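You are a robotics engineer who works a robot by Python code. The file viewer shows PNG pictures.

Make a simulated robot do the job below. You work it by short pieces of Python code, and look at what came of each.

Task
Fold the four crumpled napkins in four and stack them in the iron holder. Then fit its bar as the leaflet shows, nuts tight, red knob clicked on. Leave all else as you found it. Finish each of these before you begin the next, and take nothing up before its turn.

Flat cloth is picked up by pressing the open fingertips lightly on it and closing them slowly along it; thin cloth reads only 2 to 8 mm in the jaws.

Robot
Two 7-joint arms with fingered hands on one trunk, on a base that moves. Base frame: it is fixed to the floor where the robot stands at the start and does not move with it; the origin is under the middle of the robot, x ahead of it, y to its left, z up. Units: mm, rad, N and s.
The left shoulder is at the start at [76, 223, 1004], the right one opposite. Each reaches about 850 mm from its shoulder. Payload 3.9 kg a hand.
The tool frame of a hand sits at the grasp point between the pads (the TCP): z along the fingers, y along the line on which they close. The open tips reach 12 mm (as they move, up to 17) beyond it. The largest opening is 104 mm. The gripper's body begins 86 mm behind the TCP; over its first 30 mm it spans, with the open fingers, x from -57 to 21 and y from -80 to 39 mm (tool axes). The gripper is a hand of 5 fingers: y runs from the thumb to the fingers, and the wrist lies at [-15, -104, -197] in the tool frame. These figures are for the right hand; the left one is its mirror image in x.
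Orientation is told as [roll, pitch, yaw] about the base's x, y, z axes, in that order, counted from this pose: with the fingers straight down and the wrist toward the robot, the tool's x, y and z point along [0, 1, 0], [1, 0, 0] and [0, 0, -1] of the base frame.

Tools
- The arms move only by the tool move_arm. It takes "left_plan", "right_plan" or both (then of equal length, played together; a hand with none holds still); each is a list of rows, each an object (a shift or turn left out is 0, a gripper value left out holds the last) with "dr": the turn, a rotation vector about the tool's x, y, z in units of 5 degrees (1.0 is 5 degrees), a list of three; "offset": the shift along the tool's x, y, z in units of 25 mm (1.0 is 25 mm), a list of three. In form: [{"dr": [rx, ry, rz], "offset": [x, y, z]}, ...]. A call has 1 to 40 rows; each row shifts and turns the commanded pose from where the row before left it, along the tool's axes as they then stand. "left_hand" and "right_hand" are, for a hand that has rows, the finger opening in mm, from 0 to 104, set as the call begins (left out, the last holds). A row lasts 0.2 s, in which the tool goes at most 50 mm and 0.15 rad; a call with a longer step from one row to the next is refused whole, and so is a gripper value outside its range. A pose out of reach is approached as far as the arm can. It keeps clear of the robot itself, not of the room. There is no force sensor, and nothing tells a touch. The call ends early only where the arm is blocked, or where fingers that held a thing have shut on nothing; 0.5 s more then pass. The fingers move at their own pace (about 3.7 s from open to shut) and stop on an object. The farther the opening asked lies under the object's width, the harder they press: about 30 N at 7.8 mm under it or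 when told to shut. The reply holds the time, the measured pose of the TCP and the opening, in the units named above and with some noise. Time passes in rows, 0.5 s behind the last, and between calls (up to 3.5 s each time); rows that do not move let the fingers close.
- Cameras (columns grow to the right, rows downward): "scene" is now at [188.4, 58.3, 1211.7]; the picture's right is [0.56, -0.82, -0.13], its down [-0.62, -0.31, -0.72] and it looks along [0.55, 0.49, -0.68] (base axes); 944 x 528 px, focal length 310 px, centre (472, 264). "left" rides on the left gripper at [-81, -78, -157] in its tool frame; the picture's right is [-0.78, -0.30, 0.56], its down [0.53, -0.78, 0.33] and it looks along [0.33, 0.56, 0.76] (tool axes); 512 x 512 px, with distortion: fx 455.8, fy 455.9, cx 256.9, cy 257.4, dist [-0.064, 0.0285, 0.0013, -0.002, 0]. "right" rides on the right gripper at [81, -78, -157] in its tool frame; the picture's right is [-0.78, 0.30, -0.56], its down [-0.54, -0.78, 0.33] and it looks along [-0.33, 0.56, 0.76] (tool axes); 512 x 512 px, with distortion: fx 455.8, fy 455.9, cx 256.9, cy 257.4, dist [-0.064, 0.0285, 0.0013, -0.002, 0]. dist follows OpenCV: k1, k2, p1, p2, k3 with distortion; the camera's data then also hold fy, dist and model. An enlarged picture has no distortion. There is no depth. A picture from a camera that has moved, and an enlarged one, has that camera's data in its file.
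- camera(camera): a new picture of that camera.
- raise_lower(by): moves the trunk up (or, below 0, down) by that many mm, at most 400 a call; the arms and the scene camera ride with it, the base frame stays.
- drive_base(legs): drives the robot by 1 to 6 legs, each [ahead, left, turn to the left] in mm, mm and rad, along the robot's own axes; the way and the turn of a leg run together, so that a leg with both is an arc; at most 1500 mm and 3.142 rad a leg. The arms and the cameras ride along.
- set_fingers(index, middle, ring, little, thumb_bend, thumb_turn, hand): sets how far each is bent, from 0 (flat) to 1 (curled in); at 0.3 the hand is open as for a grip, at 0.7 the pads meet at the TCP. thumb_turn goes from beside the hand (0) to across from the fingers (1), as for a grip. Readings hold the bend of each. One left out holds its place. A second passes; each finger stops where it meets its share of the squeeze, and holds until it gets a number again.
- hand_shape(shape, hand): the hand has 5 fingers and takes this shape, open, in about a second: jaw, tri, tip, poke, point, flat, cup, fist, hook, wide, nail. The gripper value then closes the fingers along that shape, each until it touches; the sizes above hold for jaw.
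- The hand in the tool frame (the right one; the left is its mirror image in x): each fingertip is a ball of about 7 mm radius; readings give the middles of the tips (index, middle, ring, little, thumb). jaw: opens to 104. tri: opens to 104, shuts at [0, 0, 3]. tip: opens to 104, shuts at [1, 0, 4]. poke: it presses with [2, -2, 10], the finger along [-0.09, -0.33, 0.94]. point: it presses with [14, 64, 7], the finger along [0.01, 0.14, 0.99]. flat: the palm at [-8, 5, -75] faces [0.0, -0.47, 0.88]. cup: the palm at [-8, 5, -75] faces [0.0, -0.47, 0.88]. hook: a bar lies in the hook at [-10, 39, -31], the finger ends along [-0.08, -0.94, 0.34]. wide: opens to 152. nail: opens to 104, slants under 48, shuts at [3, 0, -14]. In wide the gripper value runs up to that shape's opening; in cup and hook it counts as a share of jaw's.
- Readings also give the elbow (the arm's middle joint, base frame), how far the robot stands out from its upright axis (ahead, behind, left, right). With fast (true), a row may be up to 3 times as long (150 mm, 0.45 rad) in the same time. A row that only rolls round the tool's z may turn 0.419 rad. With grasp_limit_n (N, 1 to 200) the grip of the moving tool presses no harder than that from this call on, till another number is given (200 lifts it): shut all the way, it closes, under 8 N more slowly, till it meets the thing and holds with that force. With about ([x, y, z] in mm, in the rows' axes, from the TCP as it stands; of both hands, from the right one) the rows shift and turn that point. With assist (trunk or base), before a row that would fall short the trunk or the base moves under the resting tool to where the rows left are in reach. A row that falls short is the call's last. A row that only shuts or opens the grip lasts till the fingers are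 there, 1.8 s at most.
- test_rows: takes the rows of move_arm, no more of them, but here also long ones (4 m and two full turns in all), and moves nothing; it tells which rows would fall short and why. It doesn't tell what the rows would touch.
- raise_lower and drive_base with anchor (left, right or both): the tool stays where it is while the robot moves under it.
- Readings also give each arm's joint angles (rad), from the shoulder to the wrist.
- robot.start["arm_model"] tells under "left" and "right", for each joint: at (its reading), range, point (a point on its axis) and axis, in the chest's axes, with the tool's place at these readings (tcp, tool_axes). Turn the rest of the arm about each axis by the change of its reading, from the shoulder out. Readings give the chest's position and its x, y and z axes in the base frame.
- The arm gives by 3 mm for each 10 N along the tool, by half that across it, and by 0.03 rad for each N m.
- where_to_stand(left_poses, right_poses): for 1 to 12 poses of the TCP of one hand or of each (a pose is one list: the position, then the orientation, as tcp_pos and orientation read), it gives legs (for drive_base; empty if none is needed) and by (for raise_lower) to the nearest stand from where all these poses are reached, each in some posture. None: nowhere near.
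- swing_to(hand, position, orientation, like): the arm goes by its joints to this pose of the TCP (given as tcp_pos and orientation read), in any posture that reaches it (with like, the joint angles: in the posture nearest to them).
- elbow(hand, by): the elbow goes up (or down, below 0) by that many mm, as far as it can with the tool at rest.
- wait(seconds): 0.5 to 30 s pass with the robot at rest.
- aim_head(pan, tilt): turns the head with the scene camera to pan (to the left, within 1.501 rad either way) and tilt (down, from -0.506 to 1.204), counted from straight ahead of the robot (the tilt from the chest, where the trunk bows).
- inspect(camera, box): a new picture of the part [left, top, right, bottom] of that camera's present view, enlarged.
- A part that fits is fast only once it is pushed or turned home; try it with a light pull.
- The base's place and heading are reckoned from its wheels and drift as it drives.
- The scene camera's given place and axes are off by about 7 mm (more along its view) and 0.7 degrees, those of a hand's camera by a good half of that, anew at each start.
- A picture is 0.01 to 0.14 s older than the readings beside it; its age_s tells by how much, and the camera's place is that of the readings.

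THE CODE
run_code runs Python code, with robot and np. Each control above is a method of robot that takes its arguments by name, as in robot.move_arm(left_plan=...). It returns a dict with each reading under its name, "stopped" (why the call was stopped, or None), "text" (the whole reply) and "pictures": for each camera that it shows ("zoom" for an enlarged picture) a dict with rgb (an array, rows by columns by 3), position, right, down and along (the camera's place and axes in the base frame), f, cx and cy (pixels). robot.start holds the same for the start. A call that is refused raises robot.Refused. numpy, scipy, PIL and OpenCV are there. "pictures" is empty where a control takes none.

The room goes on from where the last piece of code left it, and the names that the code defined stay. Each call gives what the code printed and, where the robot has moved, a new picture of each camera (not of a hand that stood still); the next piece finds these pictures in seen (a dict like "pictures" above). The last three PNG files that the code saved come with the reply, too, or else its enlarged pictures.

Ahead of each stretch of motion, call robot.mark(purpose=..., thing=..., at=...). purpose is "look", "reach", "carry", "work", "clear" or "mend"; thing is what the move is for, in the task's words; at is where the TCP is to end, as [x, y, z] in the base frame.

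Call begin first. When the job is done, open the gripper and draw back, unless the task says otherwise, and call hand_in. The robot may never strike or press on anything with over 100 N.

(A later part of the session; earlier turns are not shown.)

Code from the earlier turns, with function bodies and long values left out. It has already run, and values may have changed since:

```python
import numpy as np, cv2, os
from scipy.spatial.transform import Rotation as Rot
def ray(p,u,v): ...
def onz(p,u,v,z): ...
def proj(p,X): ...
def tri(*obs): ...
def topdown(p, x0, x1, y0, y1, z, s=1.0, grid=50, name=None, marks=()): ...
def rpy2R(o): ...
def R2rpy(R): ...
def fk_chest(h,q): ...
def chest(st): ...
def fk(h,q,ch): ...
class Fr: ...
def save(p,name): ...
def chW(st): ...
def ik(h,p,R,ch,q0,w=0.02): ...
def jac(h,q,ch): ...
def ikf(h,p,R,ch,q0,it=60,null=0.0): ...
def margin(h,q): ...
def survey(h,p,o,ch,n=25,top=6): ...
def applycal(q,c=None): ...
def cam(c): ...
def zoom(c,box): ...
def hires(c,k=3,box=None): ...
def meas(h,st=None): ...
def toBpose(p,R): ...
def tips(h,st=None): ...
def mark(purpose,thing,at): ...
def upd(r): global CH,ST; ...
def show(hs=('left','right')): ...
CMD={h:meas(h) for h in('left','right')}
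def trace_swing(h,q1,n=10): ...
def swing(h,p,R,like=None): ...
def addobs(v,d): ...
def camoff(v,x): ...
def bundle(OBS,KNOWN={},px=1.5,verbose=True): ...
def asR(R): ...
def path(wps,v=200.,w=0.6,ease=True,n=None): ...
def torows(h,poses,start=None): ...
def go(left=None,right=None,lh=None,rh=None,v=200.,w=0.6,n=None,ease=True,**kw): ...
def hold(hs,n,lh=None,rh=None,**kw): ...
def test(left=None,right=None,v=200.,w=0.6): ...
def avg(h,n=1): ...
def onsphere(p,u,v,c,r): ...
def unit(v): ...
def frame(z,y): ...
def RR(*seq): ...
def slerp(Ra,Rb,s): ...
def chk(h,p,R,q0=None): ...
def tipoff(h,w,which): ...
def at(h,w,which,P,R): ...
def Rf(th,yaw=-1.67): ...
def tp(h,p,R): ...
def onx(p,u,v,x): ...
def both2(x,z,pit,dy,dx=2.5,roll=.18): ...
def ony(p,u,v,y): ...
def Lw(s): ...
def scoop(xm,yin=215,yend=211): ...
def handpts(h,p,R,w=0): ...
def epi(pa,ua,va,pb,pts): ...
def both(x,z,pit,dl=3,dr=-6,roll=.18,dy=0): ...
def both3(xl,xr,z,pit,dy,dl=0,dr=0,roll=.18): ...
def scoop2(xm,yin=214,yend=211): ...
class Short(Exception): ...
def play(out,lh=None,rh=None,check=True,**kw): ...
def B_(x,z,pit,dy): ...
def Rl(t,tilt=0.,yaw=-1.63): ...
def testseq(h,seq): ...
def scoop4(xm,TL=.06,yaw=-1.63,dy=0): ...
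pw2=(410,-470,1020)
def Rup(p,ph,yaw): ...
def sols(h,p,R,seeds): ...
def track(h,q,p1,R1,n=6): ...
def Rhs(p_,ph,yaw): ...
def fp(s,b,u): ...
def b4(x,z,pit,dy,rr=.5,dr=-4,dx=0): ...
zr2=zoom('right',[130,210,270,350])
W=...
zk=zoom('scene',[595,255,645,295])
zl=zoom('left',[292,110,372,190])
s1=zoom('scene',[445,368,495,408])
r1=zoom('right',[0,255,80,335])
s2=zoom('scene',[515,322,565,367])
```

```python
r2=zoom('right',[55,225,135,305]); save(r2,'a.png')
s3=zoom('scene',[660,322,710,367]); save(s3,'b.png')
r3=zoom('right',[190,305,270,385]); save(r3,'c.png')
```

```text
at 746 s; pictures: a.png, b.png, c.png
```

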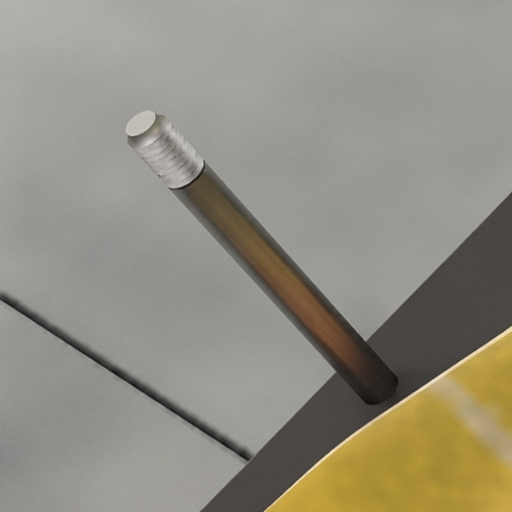

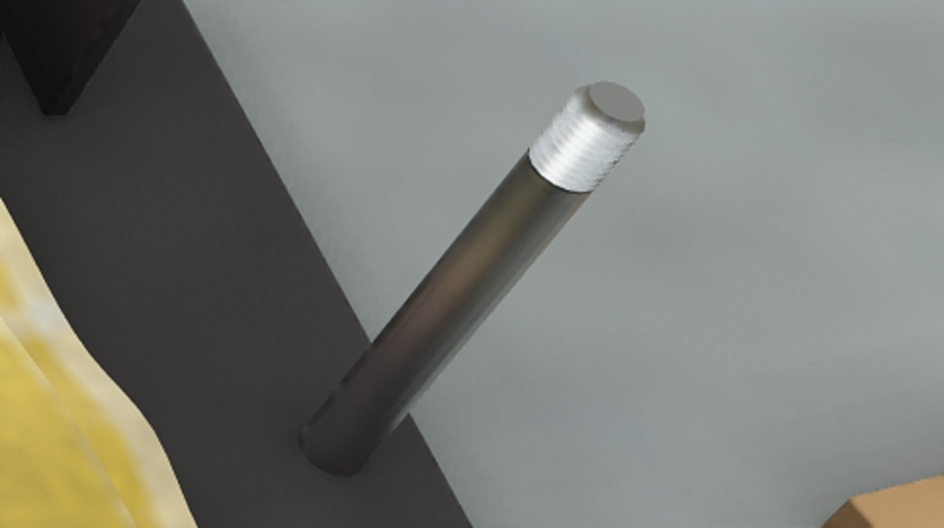

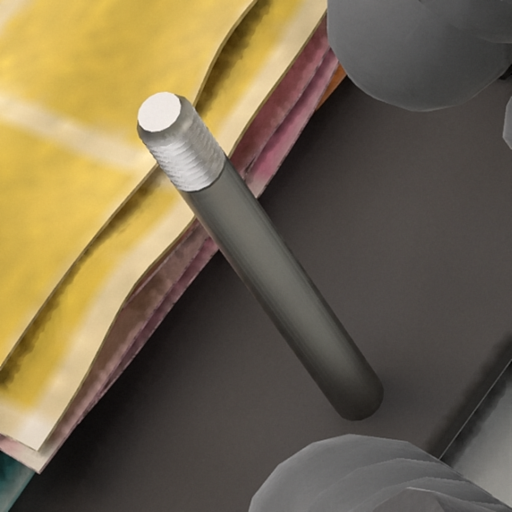

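```python
def diam(p,a,b,X):
    o,d1=ray(p,*a); _,d2=ray(p,*b); return np.linalg.norm(X-o)*np.arccos(d1@d2)
SL=tri((s1,470,176),(r1,103,112)); print('sleeve top',SL,'outer',diam(s1,(384,176),(556,176),SL[0]),'inner',diam(s1,(427,176),(513,176),SL[0]))
print('sleeve base',tri((s1,470,416),(r1,278,265)))
RL=tri((s2,488,91),(r2,141,124)); print('rodL top',RL,'dia',diam(s2,(440,150),(505,166),RL[0]),'flat',diam(s2,(463,88),(513,94),RL[0]))
print('rodL thread end',tri((s2,472,155),(r2,185,171)),'base',tri((s2,401,441),(r2,378,386)))
RRt=tri((s3,617,102),(r3,159,112)); print('rodR top',RRt,'dia',diam(r3,(181,193),(227,158),RRt[0]))
print('rodR thread end',tri((s3,562,166),(r3,200,167)),'base',tri((s3,334,448),(r3,357,396)))
print(np.linalg.norm(RL[0]-RRt[0]))
save(zoom('scene',[705,325,870,392]),'a.png'); save(zoom('scene',[805,392,870,440]),'b.png'); save(zoom('scene',[670,270,720,305]),'c.png')
```

```text
sleeve top (array([387.392,  -5.972, 855.479]), [0.3, 0.3]) outer 17.886992827643294 inner 8.94436036671133
sleeve base (array([387.53 ,  -5.798, 800.322]), [0.4, 0.4])
rodL top (array([ 449.611, -109.198,  888.588]), [0.3, 0.3]) dia 7.977363596803219 flat 6.048786158160807
rodL thread end (array([ 449.733, -109.208,  875.179]), [0.3, 0.3]) base (array([ 449.501, -109.229,  808.628]), [0.4, 0.4])
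rodR top (array([ 449.746, -335.46 ,  888.028]), [0.2, 0.2]) dia 7.446381493975888
rodR thread end (array([ 450.051, -335.589,  873.968]), [0.1, 0.1]) base (array([ 449.696, -335.45 ,  807.986]), [0.0, 0.0])
226.26285977700994
at 746 s; pictures: a.png, b.png, c.png
```

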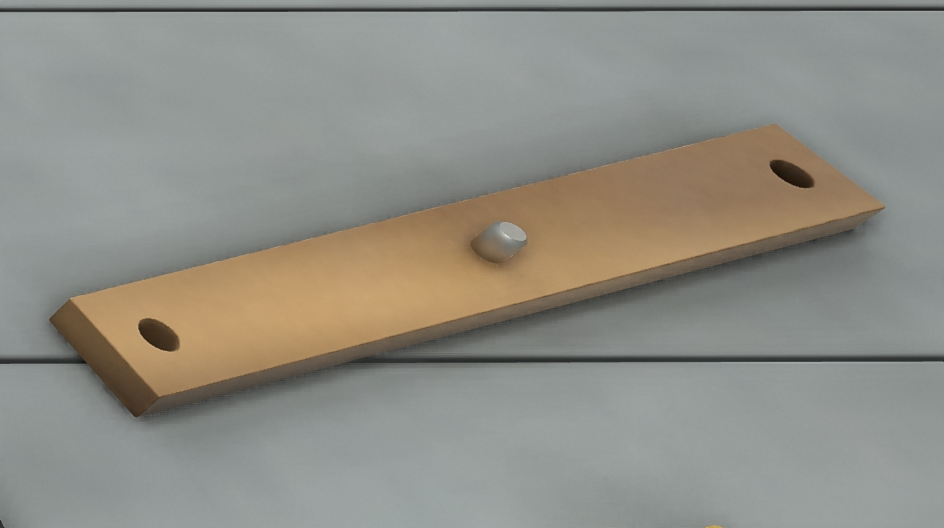

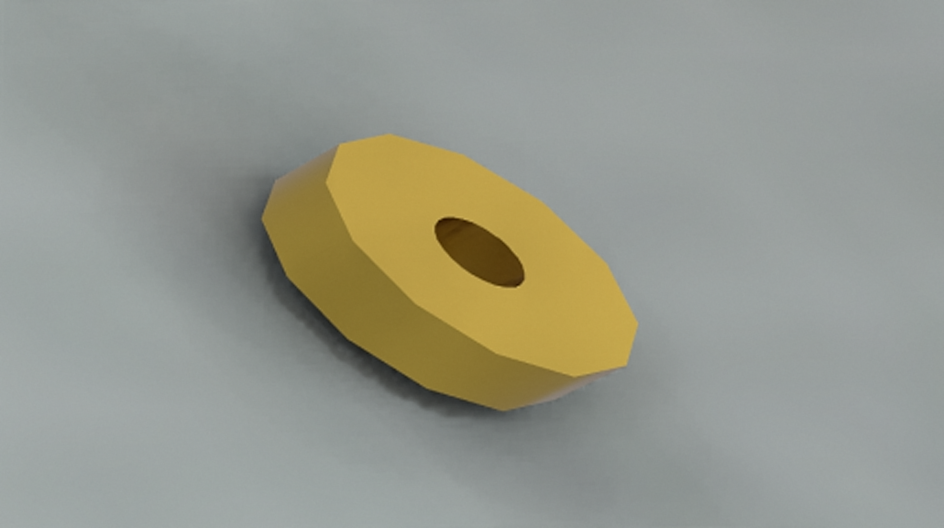

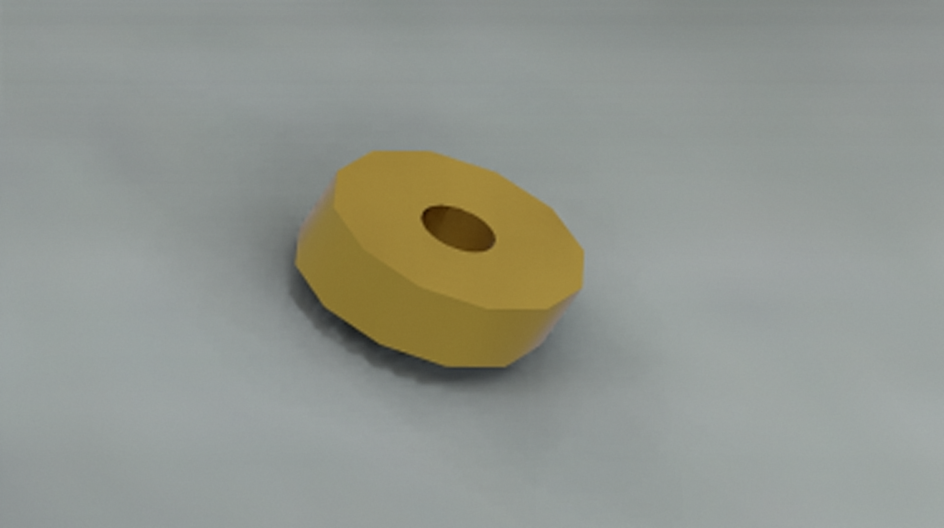

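```python
rodL=np.array([449.6,-109.2,888.4]); rodR=np.array([449.8,-335.5,888.1])
SLp=np.array([387.5,-5.9,0]); RgL=RR('z',-.6)
pg=SLp+[0,0,846.5]-RgL@np.array([0,.6,0])
mark('reach','left sleeve',pg)
W=[((440,-60,945),RR('x',-.05,'z',-.58)),(pg+[0,0,45],RgL),(pg,RgL)]
test(left=W)
go(left=W,lh=34,v=[180,140,70])
show(['left']); print(tips('left')[[0,1,4]].round(1))
zl=zoom('left',[170,240,370,440]); save(zl,'l.png')
s1=zoom('scene',[435,355,505,410]); save(s1,'a.png')
r1=zoom('right',[0,235,100,335]); save(r1,'b.png')
```

```text
8 rows: every row is in reach
left fingertips at the last pose, as now bent (base frame): [[459.0, 754.0, 842.0], [466.0, 770.0, 843.0], [442.0, 799.0, 901.0], [445.0, 809.0, 908.0], [412.0, 784.0, 843.0]]
left p [385.7  -4.5 846.7] rpy [-0.002  0.002 -0.606] err [-1.3  1.1  0.2] [-0.001  0.003 -0.006] w 32.0 q [ 1.82  0.52 -1.64  2.31  0.98 -1.29  1.3 ] elb [ 354.  368. 1064.]
[[400.4 -25.9 842.3]
 [410.8 -11.  843.6]
 [364.8   9.5 843.8]]
at 749 s; pictures: scene, left, l.png, a.png, b.png
```

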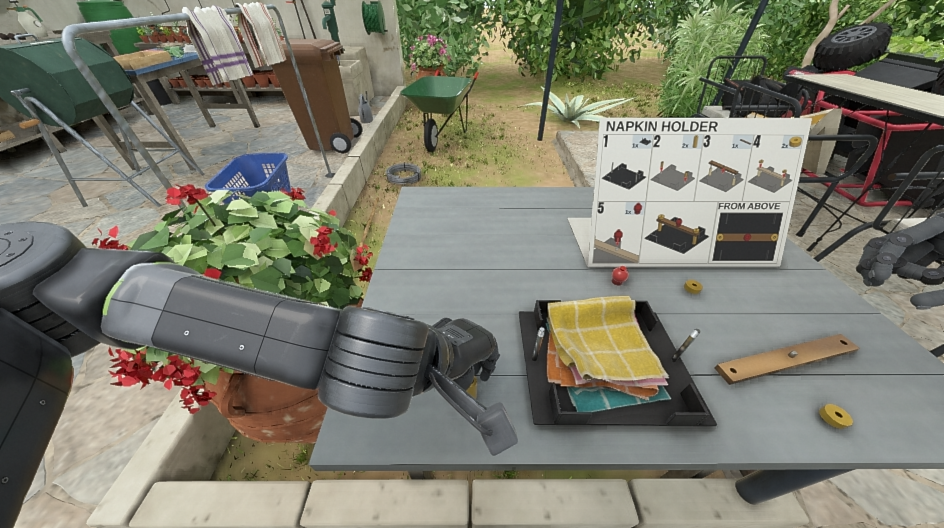

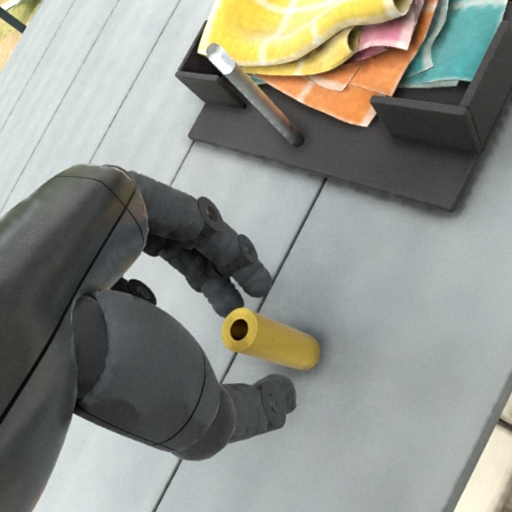

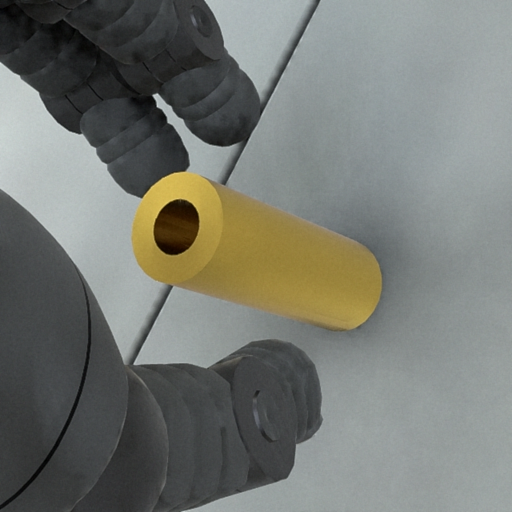

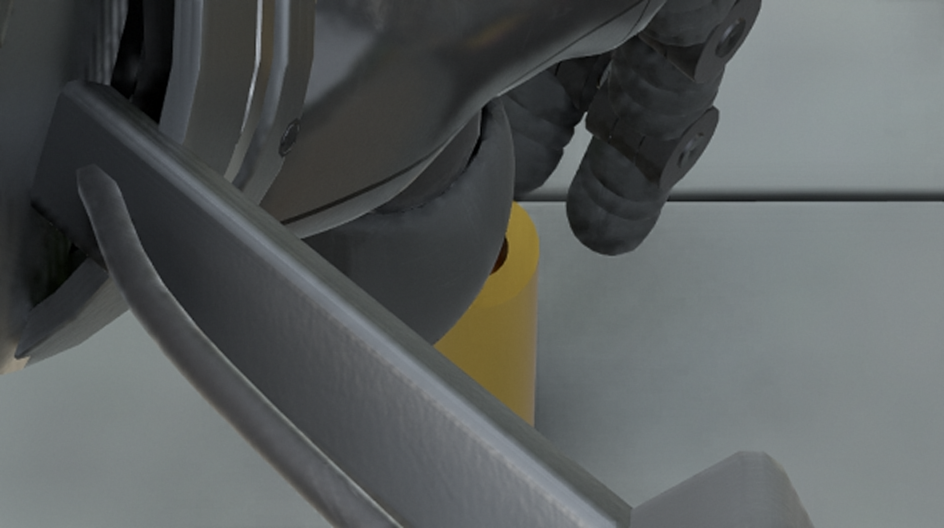

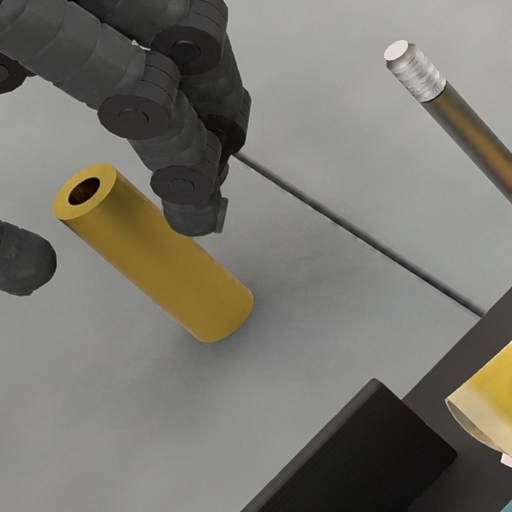

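```python
X=onz(zl,177,226,855.3); p,R=meas('left'); print(X.round(2),'tool',(R.T@(X-p)).round(2))
print(tri((zl,177,226),(r1,84,191)))
t=tips('left'); print([(R.T@(t[k]-p)).round(1) for k in (0,1,4)])
lf=cam('left'); print('rod by left cam',onz(lf,214,51,888.4), 'proj',proj(lf,rodL))
```

```text
[389.23  -5.17 855.3 ] tool [ 1.45  3.31 -8.61]
(array([388.123,  -5.492, 855.801]), [0.6, 0.6])
[array([-9.2, 24.3,  4.4]), array([ 9. , 24.4,  3. ]), array([ -0.4, -25.1,   3. ])]
rod by left cam [ 450.769 -108.931  888.4  ] proj [215.903  50.596]
at 749 s; pictures: none, as the robot has not moved
```

```python
p,R=CMD['left']; p1=p+R@np.array([.7,2.2,0])
play({'left':[(p1,R)]*5},lh=0,grasp_limit_n=15)
show(['left']); p,R=meas('left'); t=tips('left'); print([(R.T@(t[k]-p)).round(1) for k in (0,1,4)])
zl=zoom('left',[170,240,370,440]); save(zl,'l.png')
r1=zoom('right',[0,235,100,335]); save(r1,'b.png')
```

```text
left p [388.   -5.2 846.8] rpy [-0.002  0.002 -0.606] err [-1.3  1.   0.3] [-0.001  0.003 -0.006] w 6.5 q [ 1.82  0.52 -1.64  2.3   0.98 -1.28  1.3 ] elb [ 355.  368. 1064.]
[array([-9.3,  9.9,  4.7]), array([ 8.6, 11.9,  3.9]), array([  0.2, -12.4,   2.9])]
at 750 s; pictures: scene, left, l.png, b.png
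```

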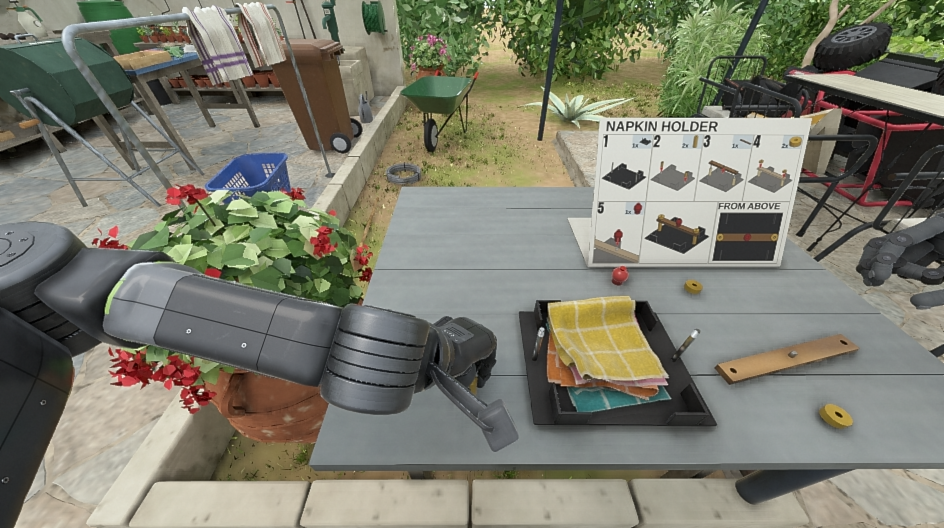

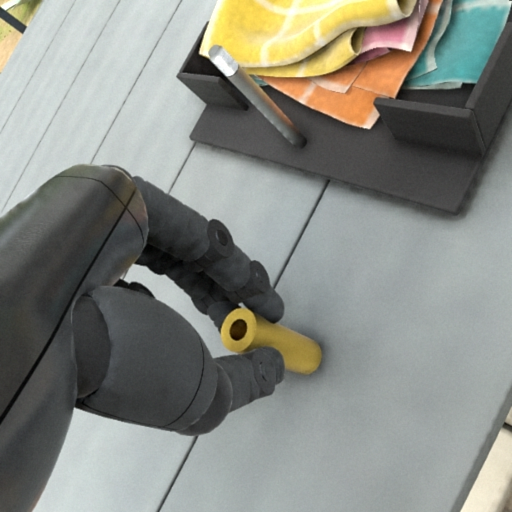

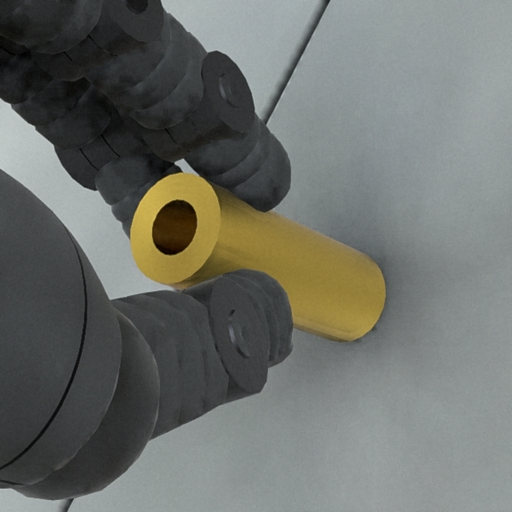

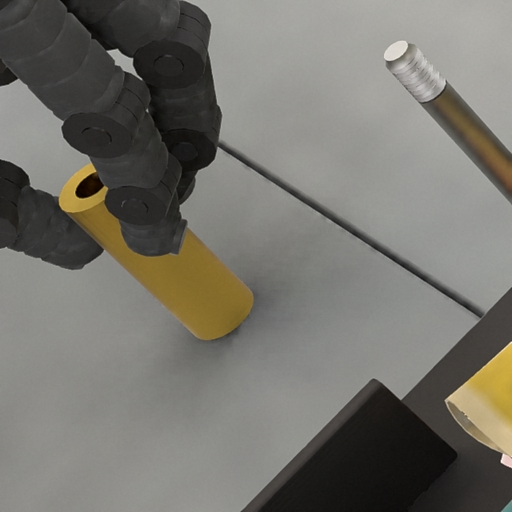

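```python
pa=rodL*[1,1,0]+[0,0,941]-RgL@np.array([0.3,1.0,0])+[1.2,-1.0,0]
mark('carry','left sleeve',(pa[0],pa[1],855))
p,R=CMD['left']
go(left=[(p+[0,0,30],R),((410,-42,935),R),(pa+[0,0,6],R),(pa,R)],v=[100,150,110,40])
show(['left'])
zl=zoom('left',[200,270,360,430]); save(zl,'l.png')
s1=zoom('scene',[515,285,585,350]); save(s1,'a.png')
r1=zoom('right',[10,175,110,275]); save(r1,'b.png')
```

```text
left p [ 448.5 -108.8  940.5] rpy [-0.002  0.002 -0.606] err [-1.3  1.1 -0.5] [-0.001  0.003 -0.006] w 6.1 q [ 1.97  0.2  -1.5   1.84  1.24 -1.31  1.12] elb [ 378.  269. 1118.]
at 752 s; pictures: scene, left, l.png, a.png, b.png
```

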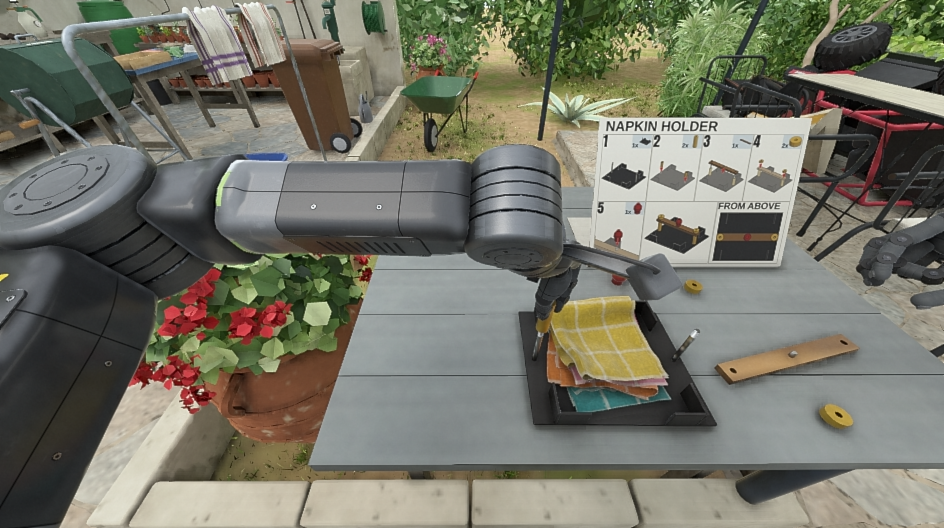

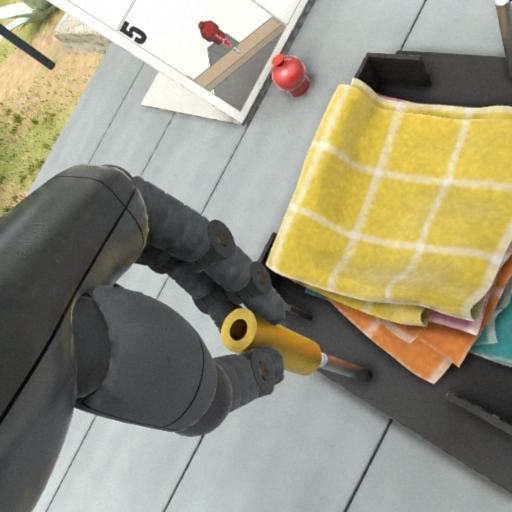

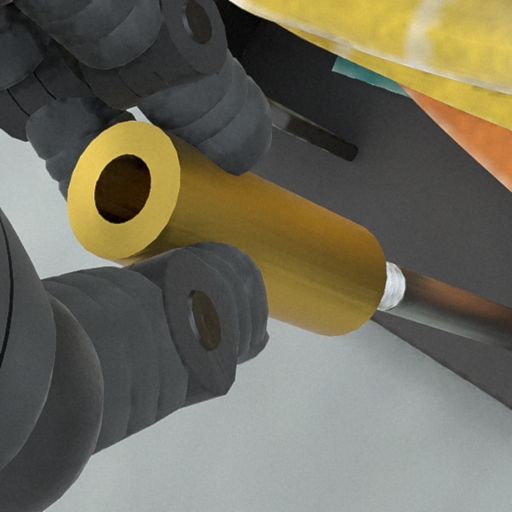

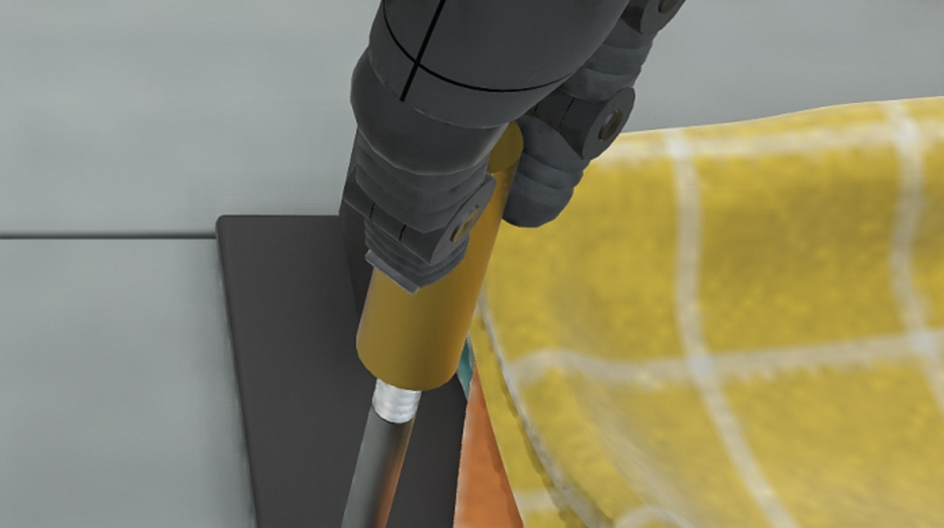

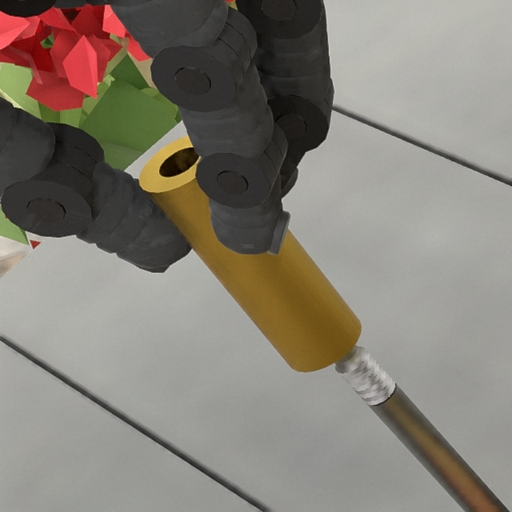

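```python
from scipy.ndimage import map_coordinates, gaussian_filter1d
def prof(p,P):
    uv=np.array([proj(p,x) for x in P]); im=p['rgb'].astype(float)
    return np.stack([map_coordinates(im[...,c],[uv[:,1],uv[:,0]],order=1,mode='nearest') for c in range(3)],1)
def edges(p,c,r,zs_,win=2.5):
    """lateral offset (mm, along u) of a vertical cylinder's axis from c at heights zs_"""
    o=np.array(p['position']); d=np.array([c[0]-o[0],c[1]-o[1],0]); d/=np.linalg.norm(d); u=np.array([-d[1],d[0],0]); out=[]
    for z in zs_:
        e=[]
        for sg in (-1,1):
            s=np.arange(-win,win+.001,.04)+sg*r; acc=0
            for dz in (-.6,-.3,0,.3,.6): acc=acc+prof(p,[np.array([c[0],c[1],z+dz])+u*k for k in s])
            g=np.linalg.norm(gaussian_filter1d(acc/5,2.5,axis=0,order=1),axis=1); e.append(s[g.argmax()])
        out.append((z,round((e[0]+e[1])/2,2),round(e[1]-e[0],2)))
    return u,np.array(out)
for nm,p_,zsl,zrd in [('scene',s1,[896,900,904,908,912],[850,856,862,868,872]),('right',r1,[896,902,908,914,920],[840,850,860,870]),('left',zl,[896,900,904,908,912],[835,845,855,865])]:
    u,a=edges(p_,rodL,9,zsl); _,b=edges(p_,rodL,4,zrd,1.8); print(nm,u.round(2)); print(a.tolist()); print(b.tolist())
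print('sleeve top',tri((zl,123,189),(r1,180,162)))
```

```text
scene [0.35 0.94 0.  ]
[[896.0, 0.1, 18.16], [900.0, 0.1, 18.0], [904.0, -1.14, 20.4], [908.0, -0.02, 18.08], [912.0, 0.76, 19.64]]
[[850.0, -0.04, 8.08], [856.0, -0.04, 8.08], [862.0, -0.08, 8.08], [868.0, -0.08, 8.16], [872.0, -0.1, 6.28]]
right [-0.98  0.18  0.  ]
[[896.0, 1.28, 17.96], [902.0, 0.98, 17.92], [908.0, 0.68, 17.96], [914.0, 0.36, 17.96], [920.0, 0.04, 17.96]]
[[840.0, -0.3, 7.88], [850.0, -0.34, 7.88], [860.0, -0.34, 7.88], [870.0, -0.34, 7.88]]
left [-0.19  0.98  0.  ]
[[896.0, 1.34, 18.16], [900.0, 1.22, 18.16], [904.0, 1.06, 18.16], [908.0, 0.94, 18.08], [912.0, -0.3, 15.92]]
[[835.0, -0.5, 6.6], [845.0, 0.16, 8.0], [855.0, 0.2, 7.92], [865.0, 0.2, 8.0]]
sleeve top (array([ 451.54 , -109.412,  949.194]), [0.5, 0.5])
at 752 s; pictures: none, as the robot has not moved
```

```python
def correct(h,B,dxy,tilt,dz=0):
    p,R=CMD[h]; pm=meas(h)[0]; Q=Rot.from_rotvec([tilt[1],-tilt[0],0]).as_matrix()
    pn=B+Q@(pm-B)+[dxy[0],dxy[1],dz]
    return p+(pn-pm),Q@R
pc,Rc=correct('left',np.array([448,-108.4,894.3]),(1.6,-.8),(.048,-.026))
go(left=[(pc+[0,0,-2],Rc)],n=2)
r1=zoom('right',[10,175,110,275]); s1=zoom('scene',[515,285,585,350]); zl=zoom('left',[200,270,360,430])
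for nm,p_,zsl,zrd in [('scene',s1,[894,898,902,908],[850,862]),('right',r1,[894,902,910,918],[850,870]),('left',zl,[894,900,906],[855,865])]:
    u,a=edges(p_,rodL,9,zsl); _,b=edges(p_,rodL,4,zrd,1.8); print(nm,u.round(2),a.tolist(),b.tolist())
```

```text
scene [0.35 0.94 0.  ] [[894.0, 0.0, 18.12], [898.0, -0.02, 18.0], [902.0, -0.02, 18.0], [908.0, -0.04, 18.04]] [[850.0, -0.04, 8.08], [862.0, -0.06, 8.12]]
right [-0.98  0.18  0.  ] [[894.0, -0.38, 17.92], [902.0, -0.38, 17.92], [910.0, -0.42, 17.92], [918.0, -0.42, 17.92]] [[850.0, -0.3, 7.88], [870.0, -0.34, 7.88]]
left [-0.15  0.99  0.  ] [[894.0, 0.3, 17.92], [900.0, 0.28, 17.96], [906.0, 0.26, 17.92]] [[855.0, 0.1, 7.96], [865.0, 0.1, 7.96]]
at 753 s; pictures: scene, left, 1244_zoom.png, 1245_zoom.png, 1246_zoom.png
```

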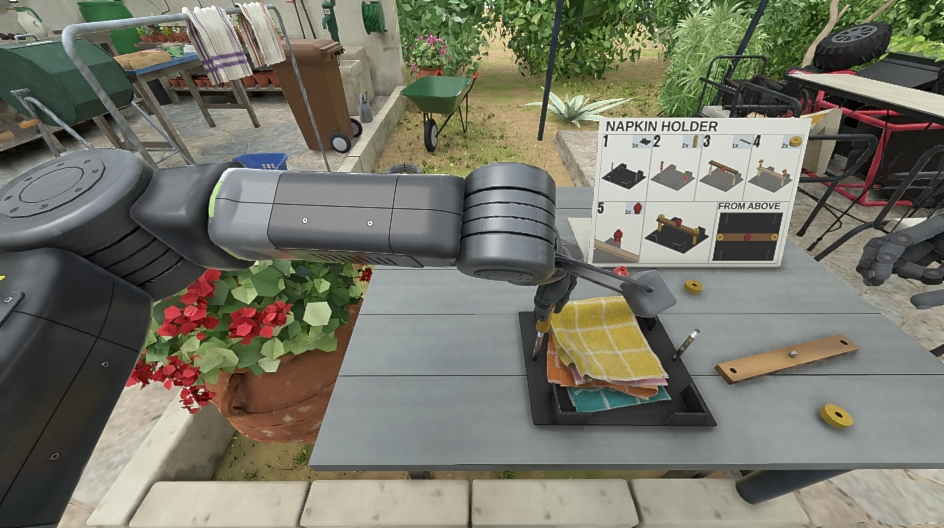

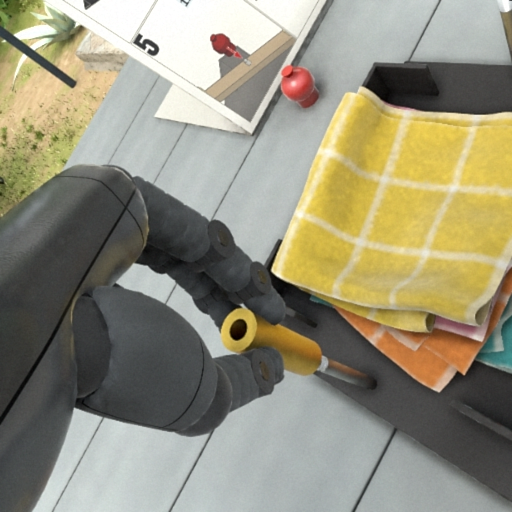

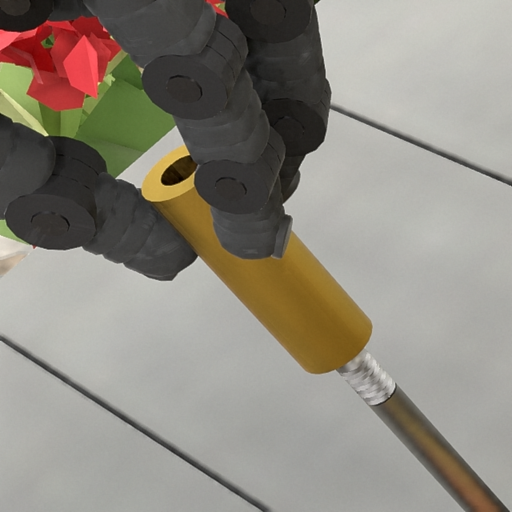

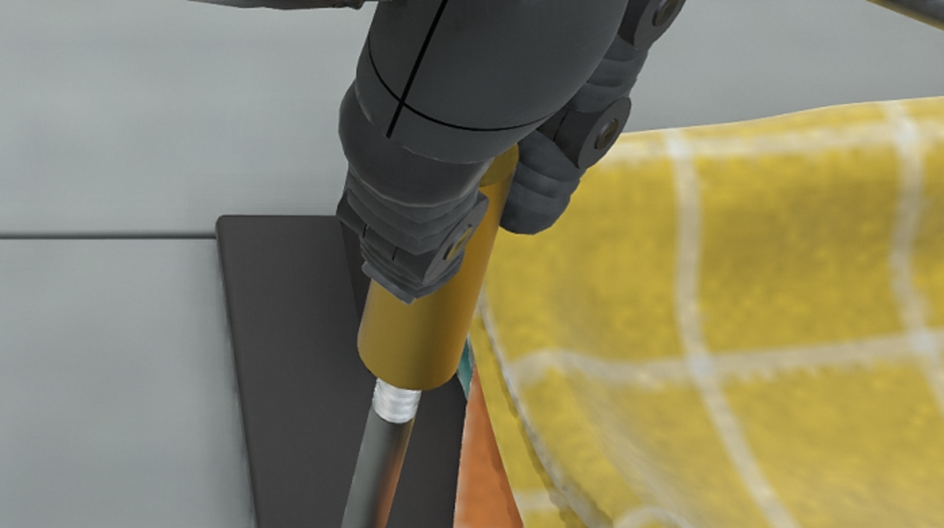

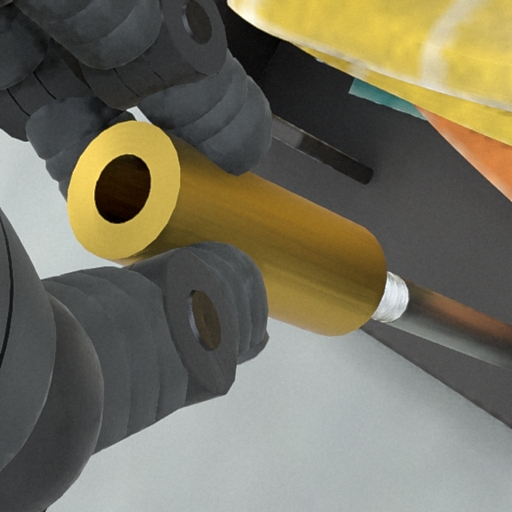

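```python
p,R=CMD['left']
go(left=[(p+[0,0,-14],R),(p+[0,0,-70],R),(p+[0,0,-83.5],R)],v=[30,70,35])
show(['left'])
zl=zoom('left',[170,240,400,470]); save(zl,'l.png')
r1=zoom('right',[50,215,150,315]); save(r1,'b.png')
```

```text
left p [ 447.9 -108.4  855.3] rpy [ 0.009 -0.054 -0.606] err [-1.3  1.1 -0.2] [ 0.003 -0.002 -0.006] w 5.8 q [ 1.83  0.21 -1.64  1.93  0.96 -1.23  1.25] elb [ 383.  273. 1070.]
at 756 s; pictures: scene, left, l.png, b.png
```

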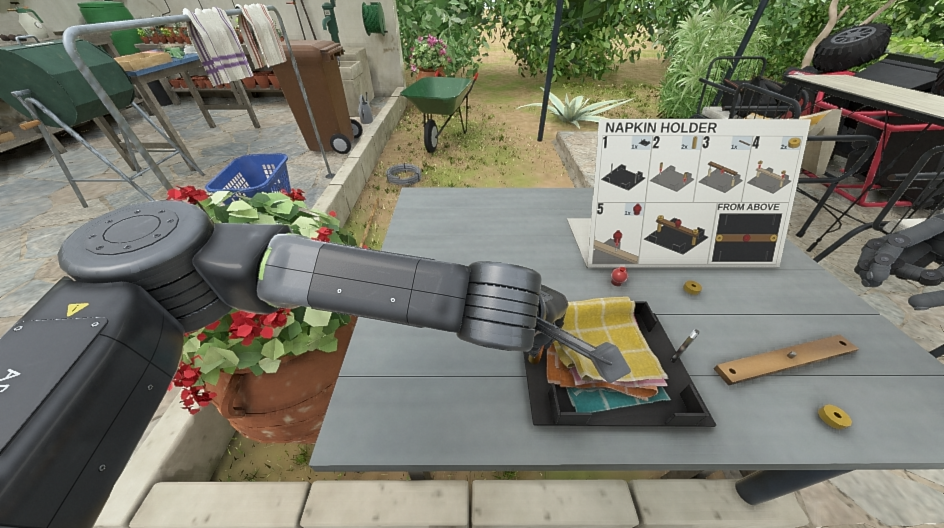

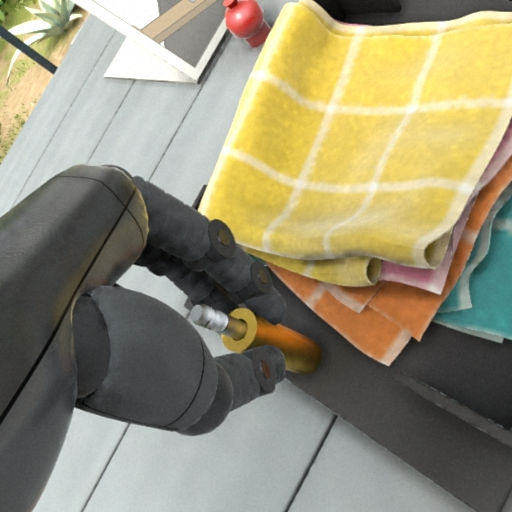

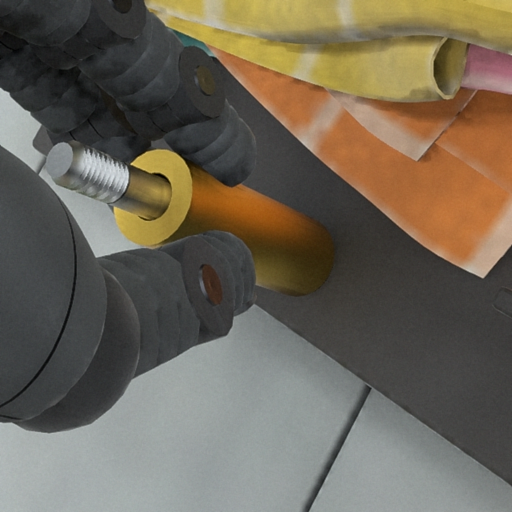

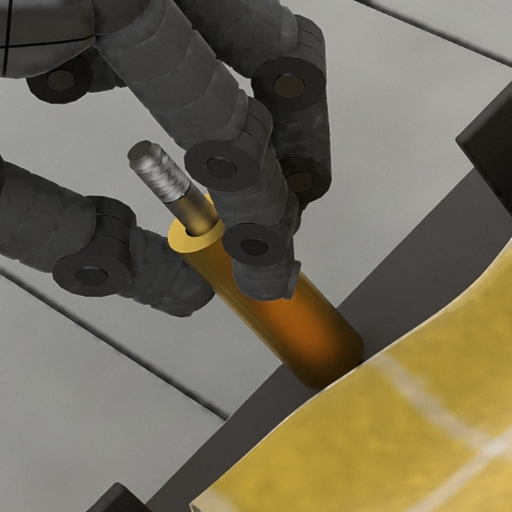

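```python
pw2L=(410,20,1020); Rw2L=RR('x',-.95,'z',-.35)
mark('clear','left sleeve',pw2L)
hold(['left'],3,lh=24)
p,R=CMD['left']
go(left=[(p+[0,0,52],R),((432,-60,965),slerp(R,Rw2L,.35)),(pw2L,Rw2L)],v=[100,180,200],w=.7)
mark('look','right sleeve',pw2)
r=upd(robot.aim_head(pan=-.5,tilt=.62)); show()
```

```text
left p [ 409.    21.  1019.3] rpy [-0.949 -0.005 -0.353] err [-1.   1.  -0.7] [-0.001 -0.005 -0.003] w 24.1 q [ 1.63  0.98 -1.15  2.22  1.62 -0.78  1.27] elb [ 259.  485. 1030.]
right p [ 412.  -468.8 1020.9] rpy [0.955 0.    0.352] err [2.  1.2 0.9] [0.005 0.002 0.002] w 22.7 q [ 1.38  1.49 -0.88  1.18  2.51 -1.65 -0.12] elb [ 103. -547. 1042.]
at 762 s; pictures: scene, left
```

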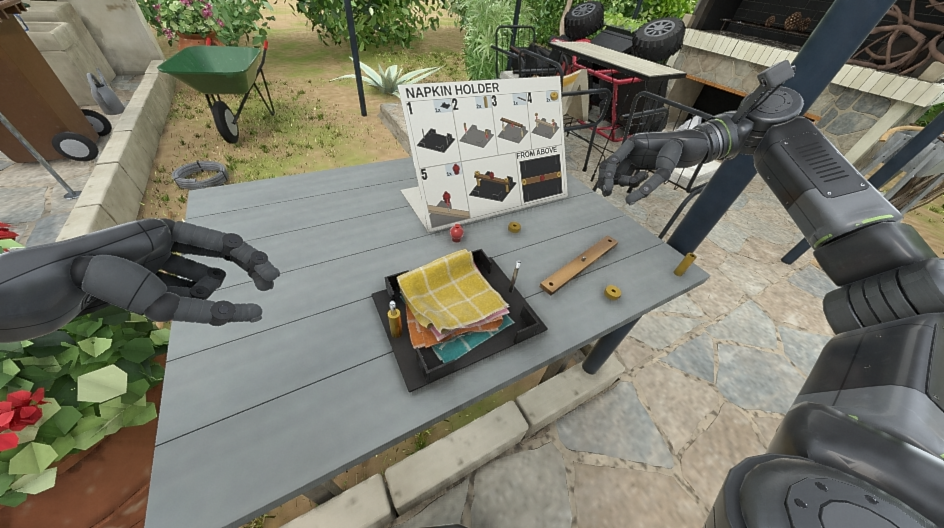

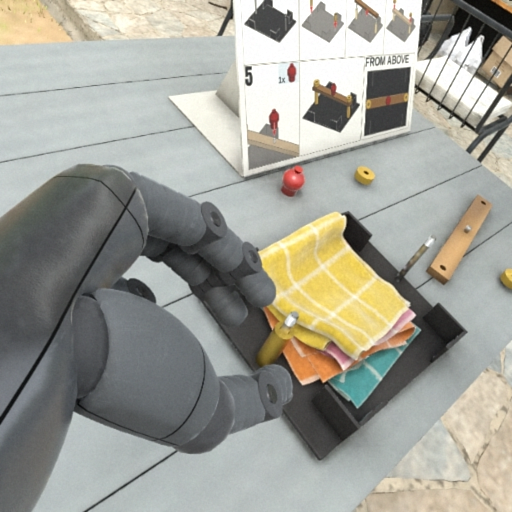

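```python
sA=zoom('scene',[660,240,712,288]); save(sA,'a.png')
sB=zoom('scene',[495,210,635,305]); save(sB,'b.png')
lB=zoom('left',[340,150,512,300]); save(lB,'c.png')
sc=cam('scene')
print('table corners',onz(sc,709,275,800).round(),onz(sc,668,242,800).round())
print('pole', [onz(sc,590,369,z).round() for z in (0,100,150)], [ray(sc,u,v)[1].round(3) for u,v in [(668,243),(693,252),(785,88),(830,60),(880,0)]], sc['position'])
```

```text
table corners [ 313. -782.  800.] [ 430. -794.  800.]
pole [array([ 441., -927.,    0.]), array([ 419., -857.,  100.]), array([ 408., -822.,  150.])] [array([ 0.294, -0.813, -0.502]), array([ 0.238, -0.836, -0.495]), array([ 0.325, -0.936, -0.135]), array([ 0.293, -0.953, -0.078]), array([ 0.289, -0.957,  0.012])] [ 159.787  -51.232 1256.095]
at 762 s; pictures: a.png, b.png, c.png
```

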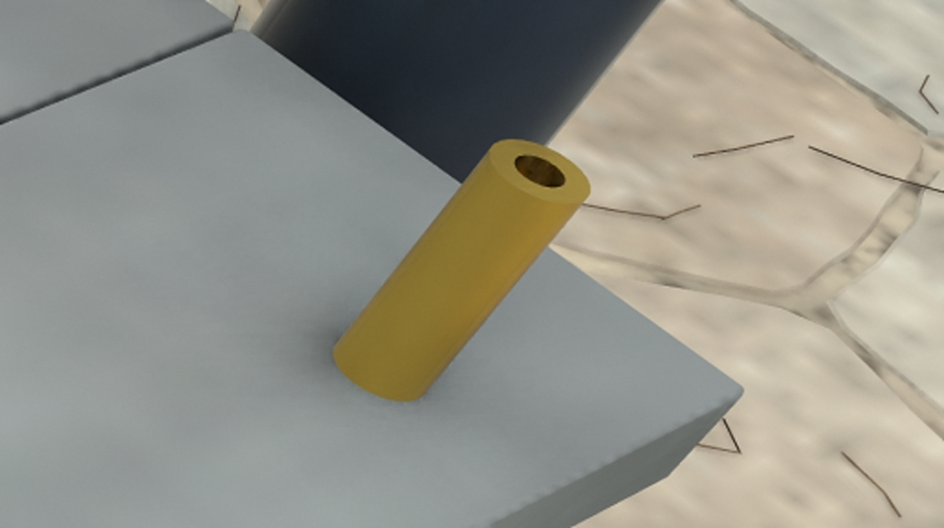

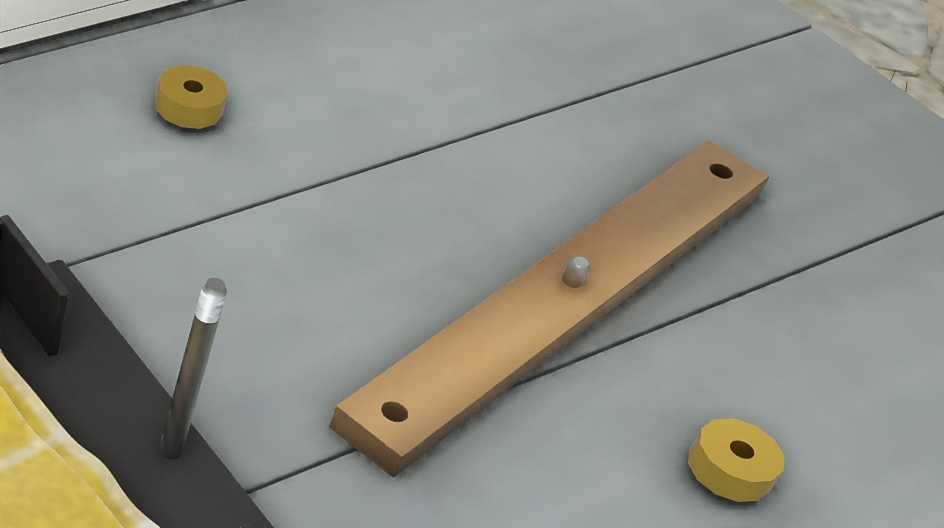

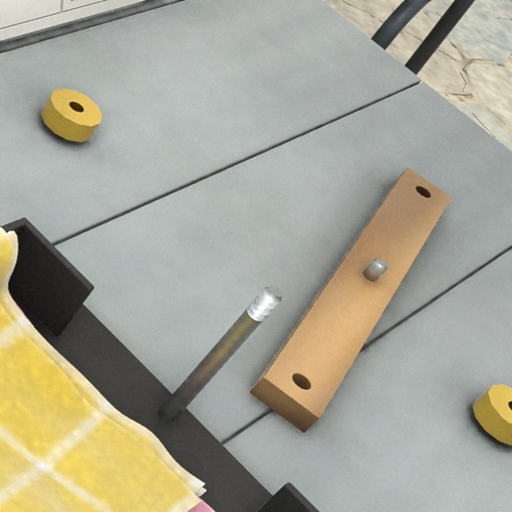

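```python
p=cam('scene'); 
print(onz(sA,540,171,855.3), onz(sA,380,368,800))
show(['left','right'])
```

```text
[ 345.833 -715.26   855.3  ] [ 346.332 -715.943  800.   ]
left p [ 409.    21.  1019.3] rpy [-0.949 -0.005 -0.353] err [-1.   1.  -0.7] [-0.001 -0.005 -0.003] w 24.1 q [ 1.63  0.98 -1.15  2.22  1.62 -0.78  1.27] elb [ 259.  485. 1030.]
right p [ 412.  -468.8 1020.9] rpy [0.955 0.    0.352] err [2.  1.2 0.9] [0.005 0.002 0.002] w 22.7 q [ 1.38  1.49 -0.88  1.18  2.51 -1.65 -0.12] elb [ 103. -547. 1042.]
at 762 s; pictures: none, as the robot has not moved
```

```python
save(cam('scene'),'s.png'); save(cam('right'),'r.png'); save(cam('left'),'l.png')
```

```text
at 762 s; pictures: s.png, r.png, l.png
```

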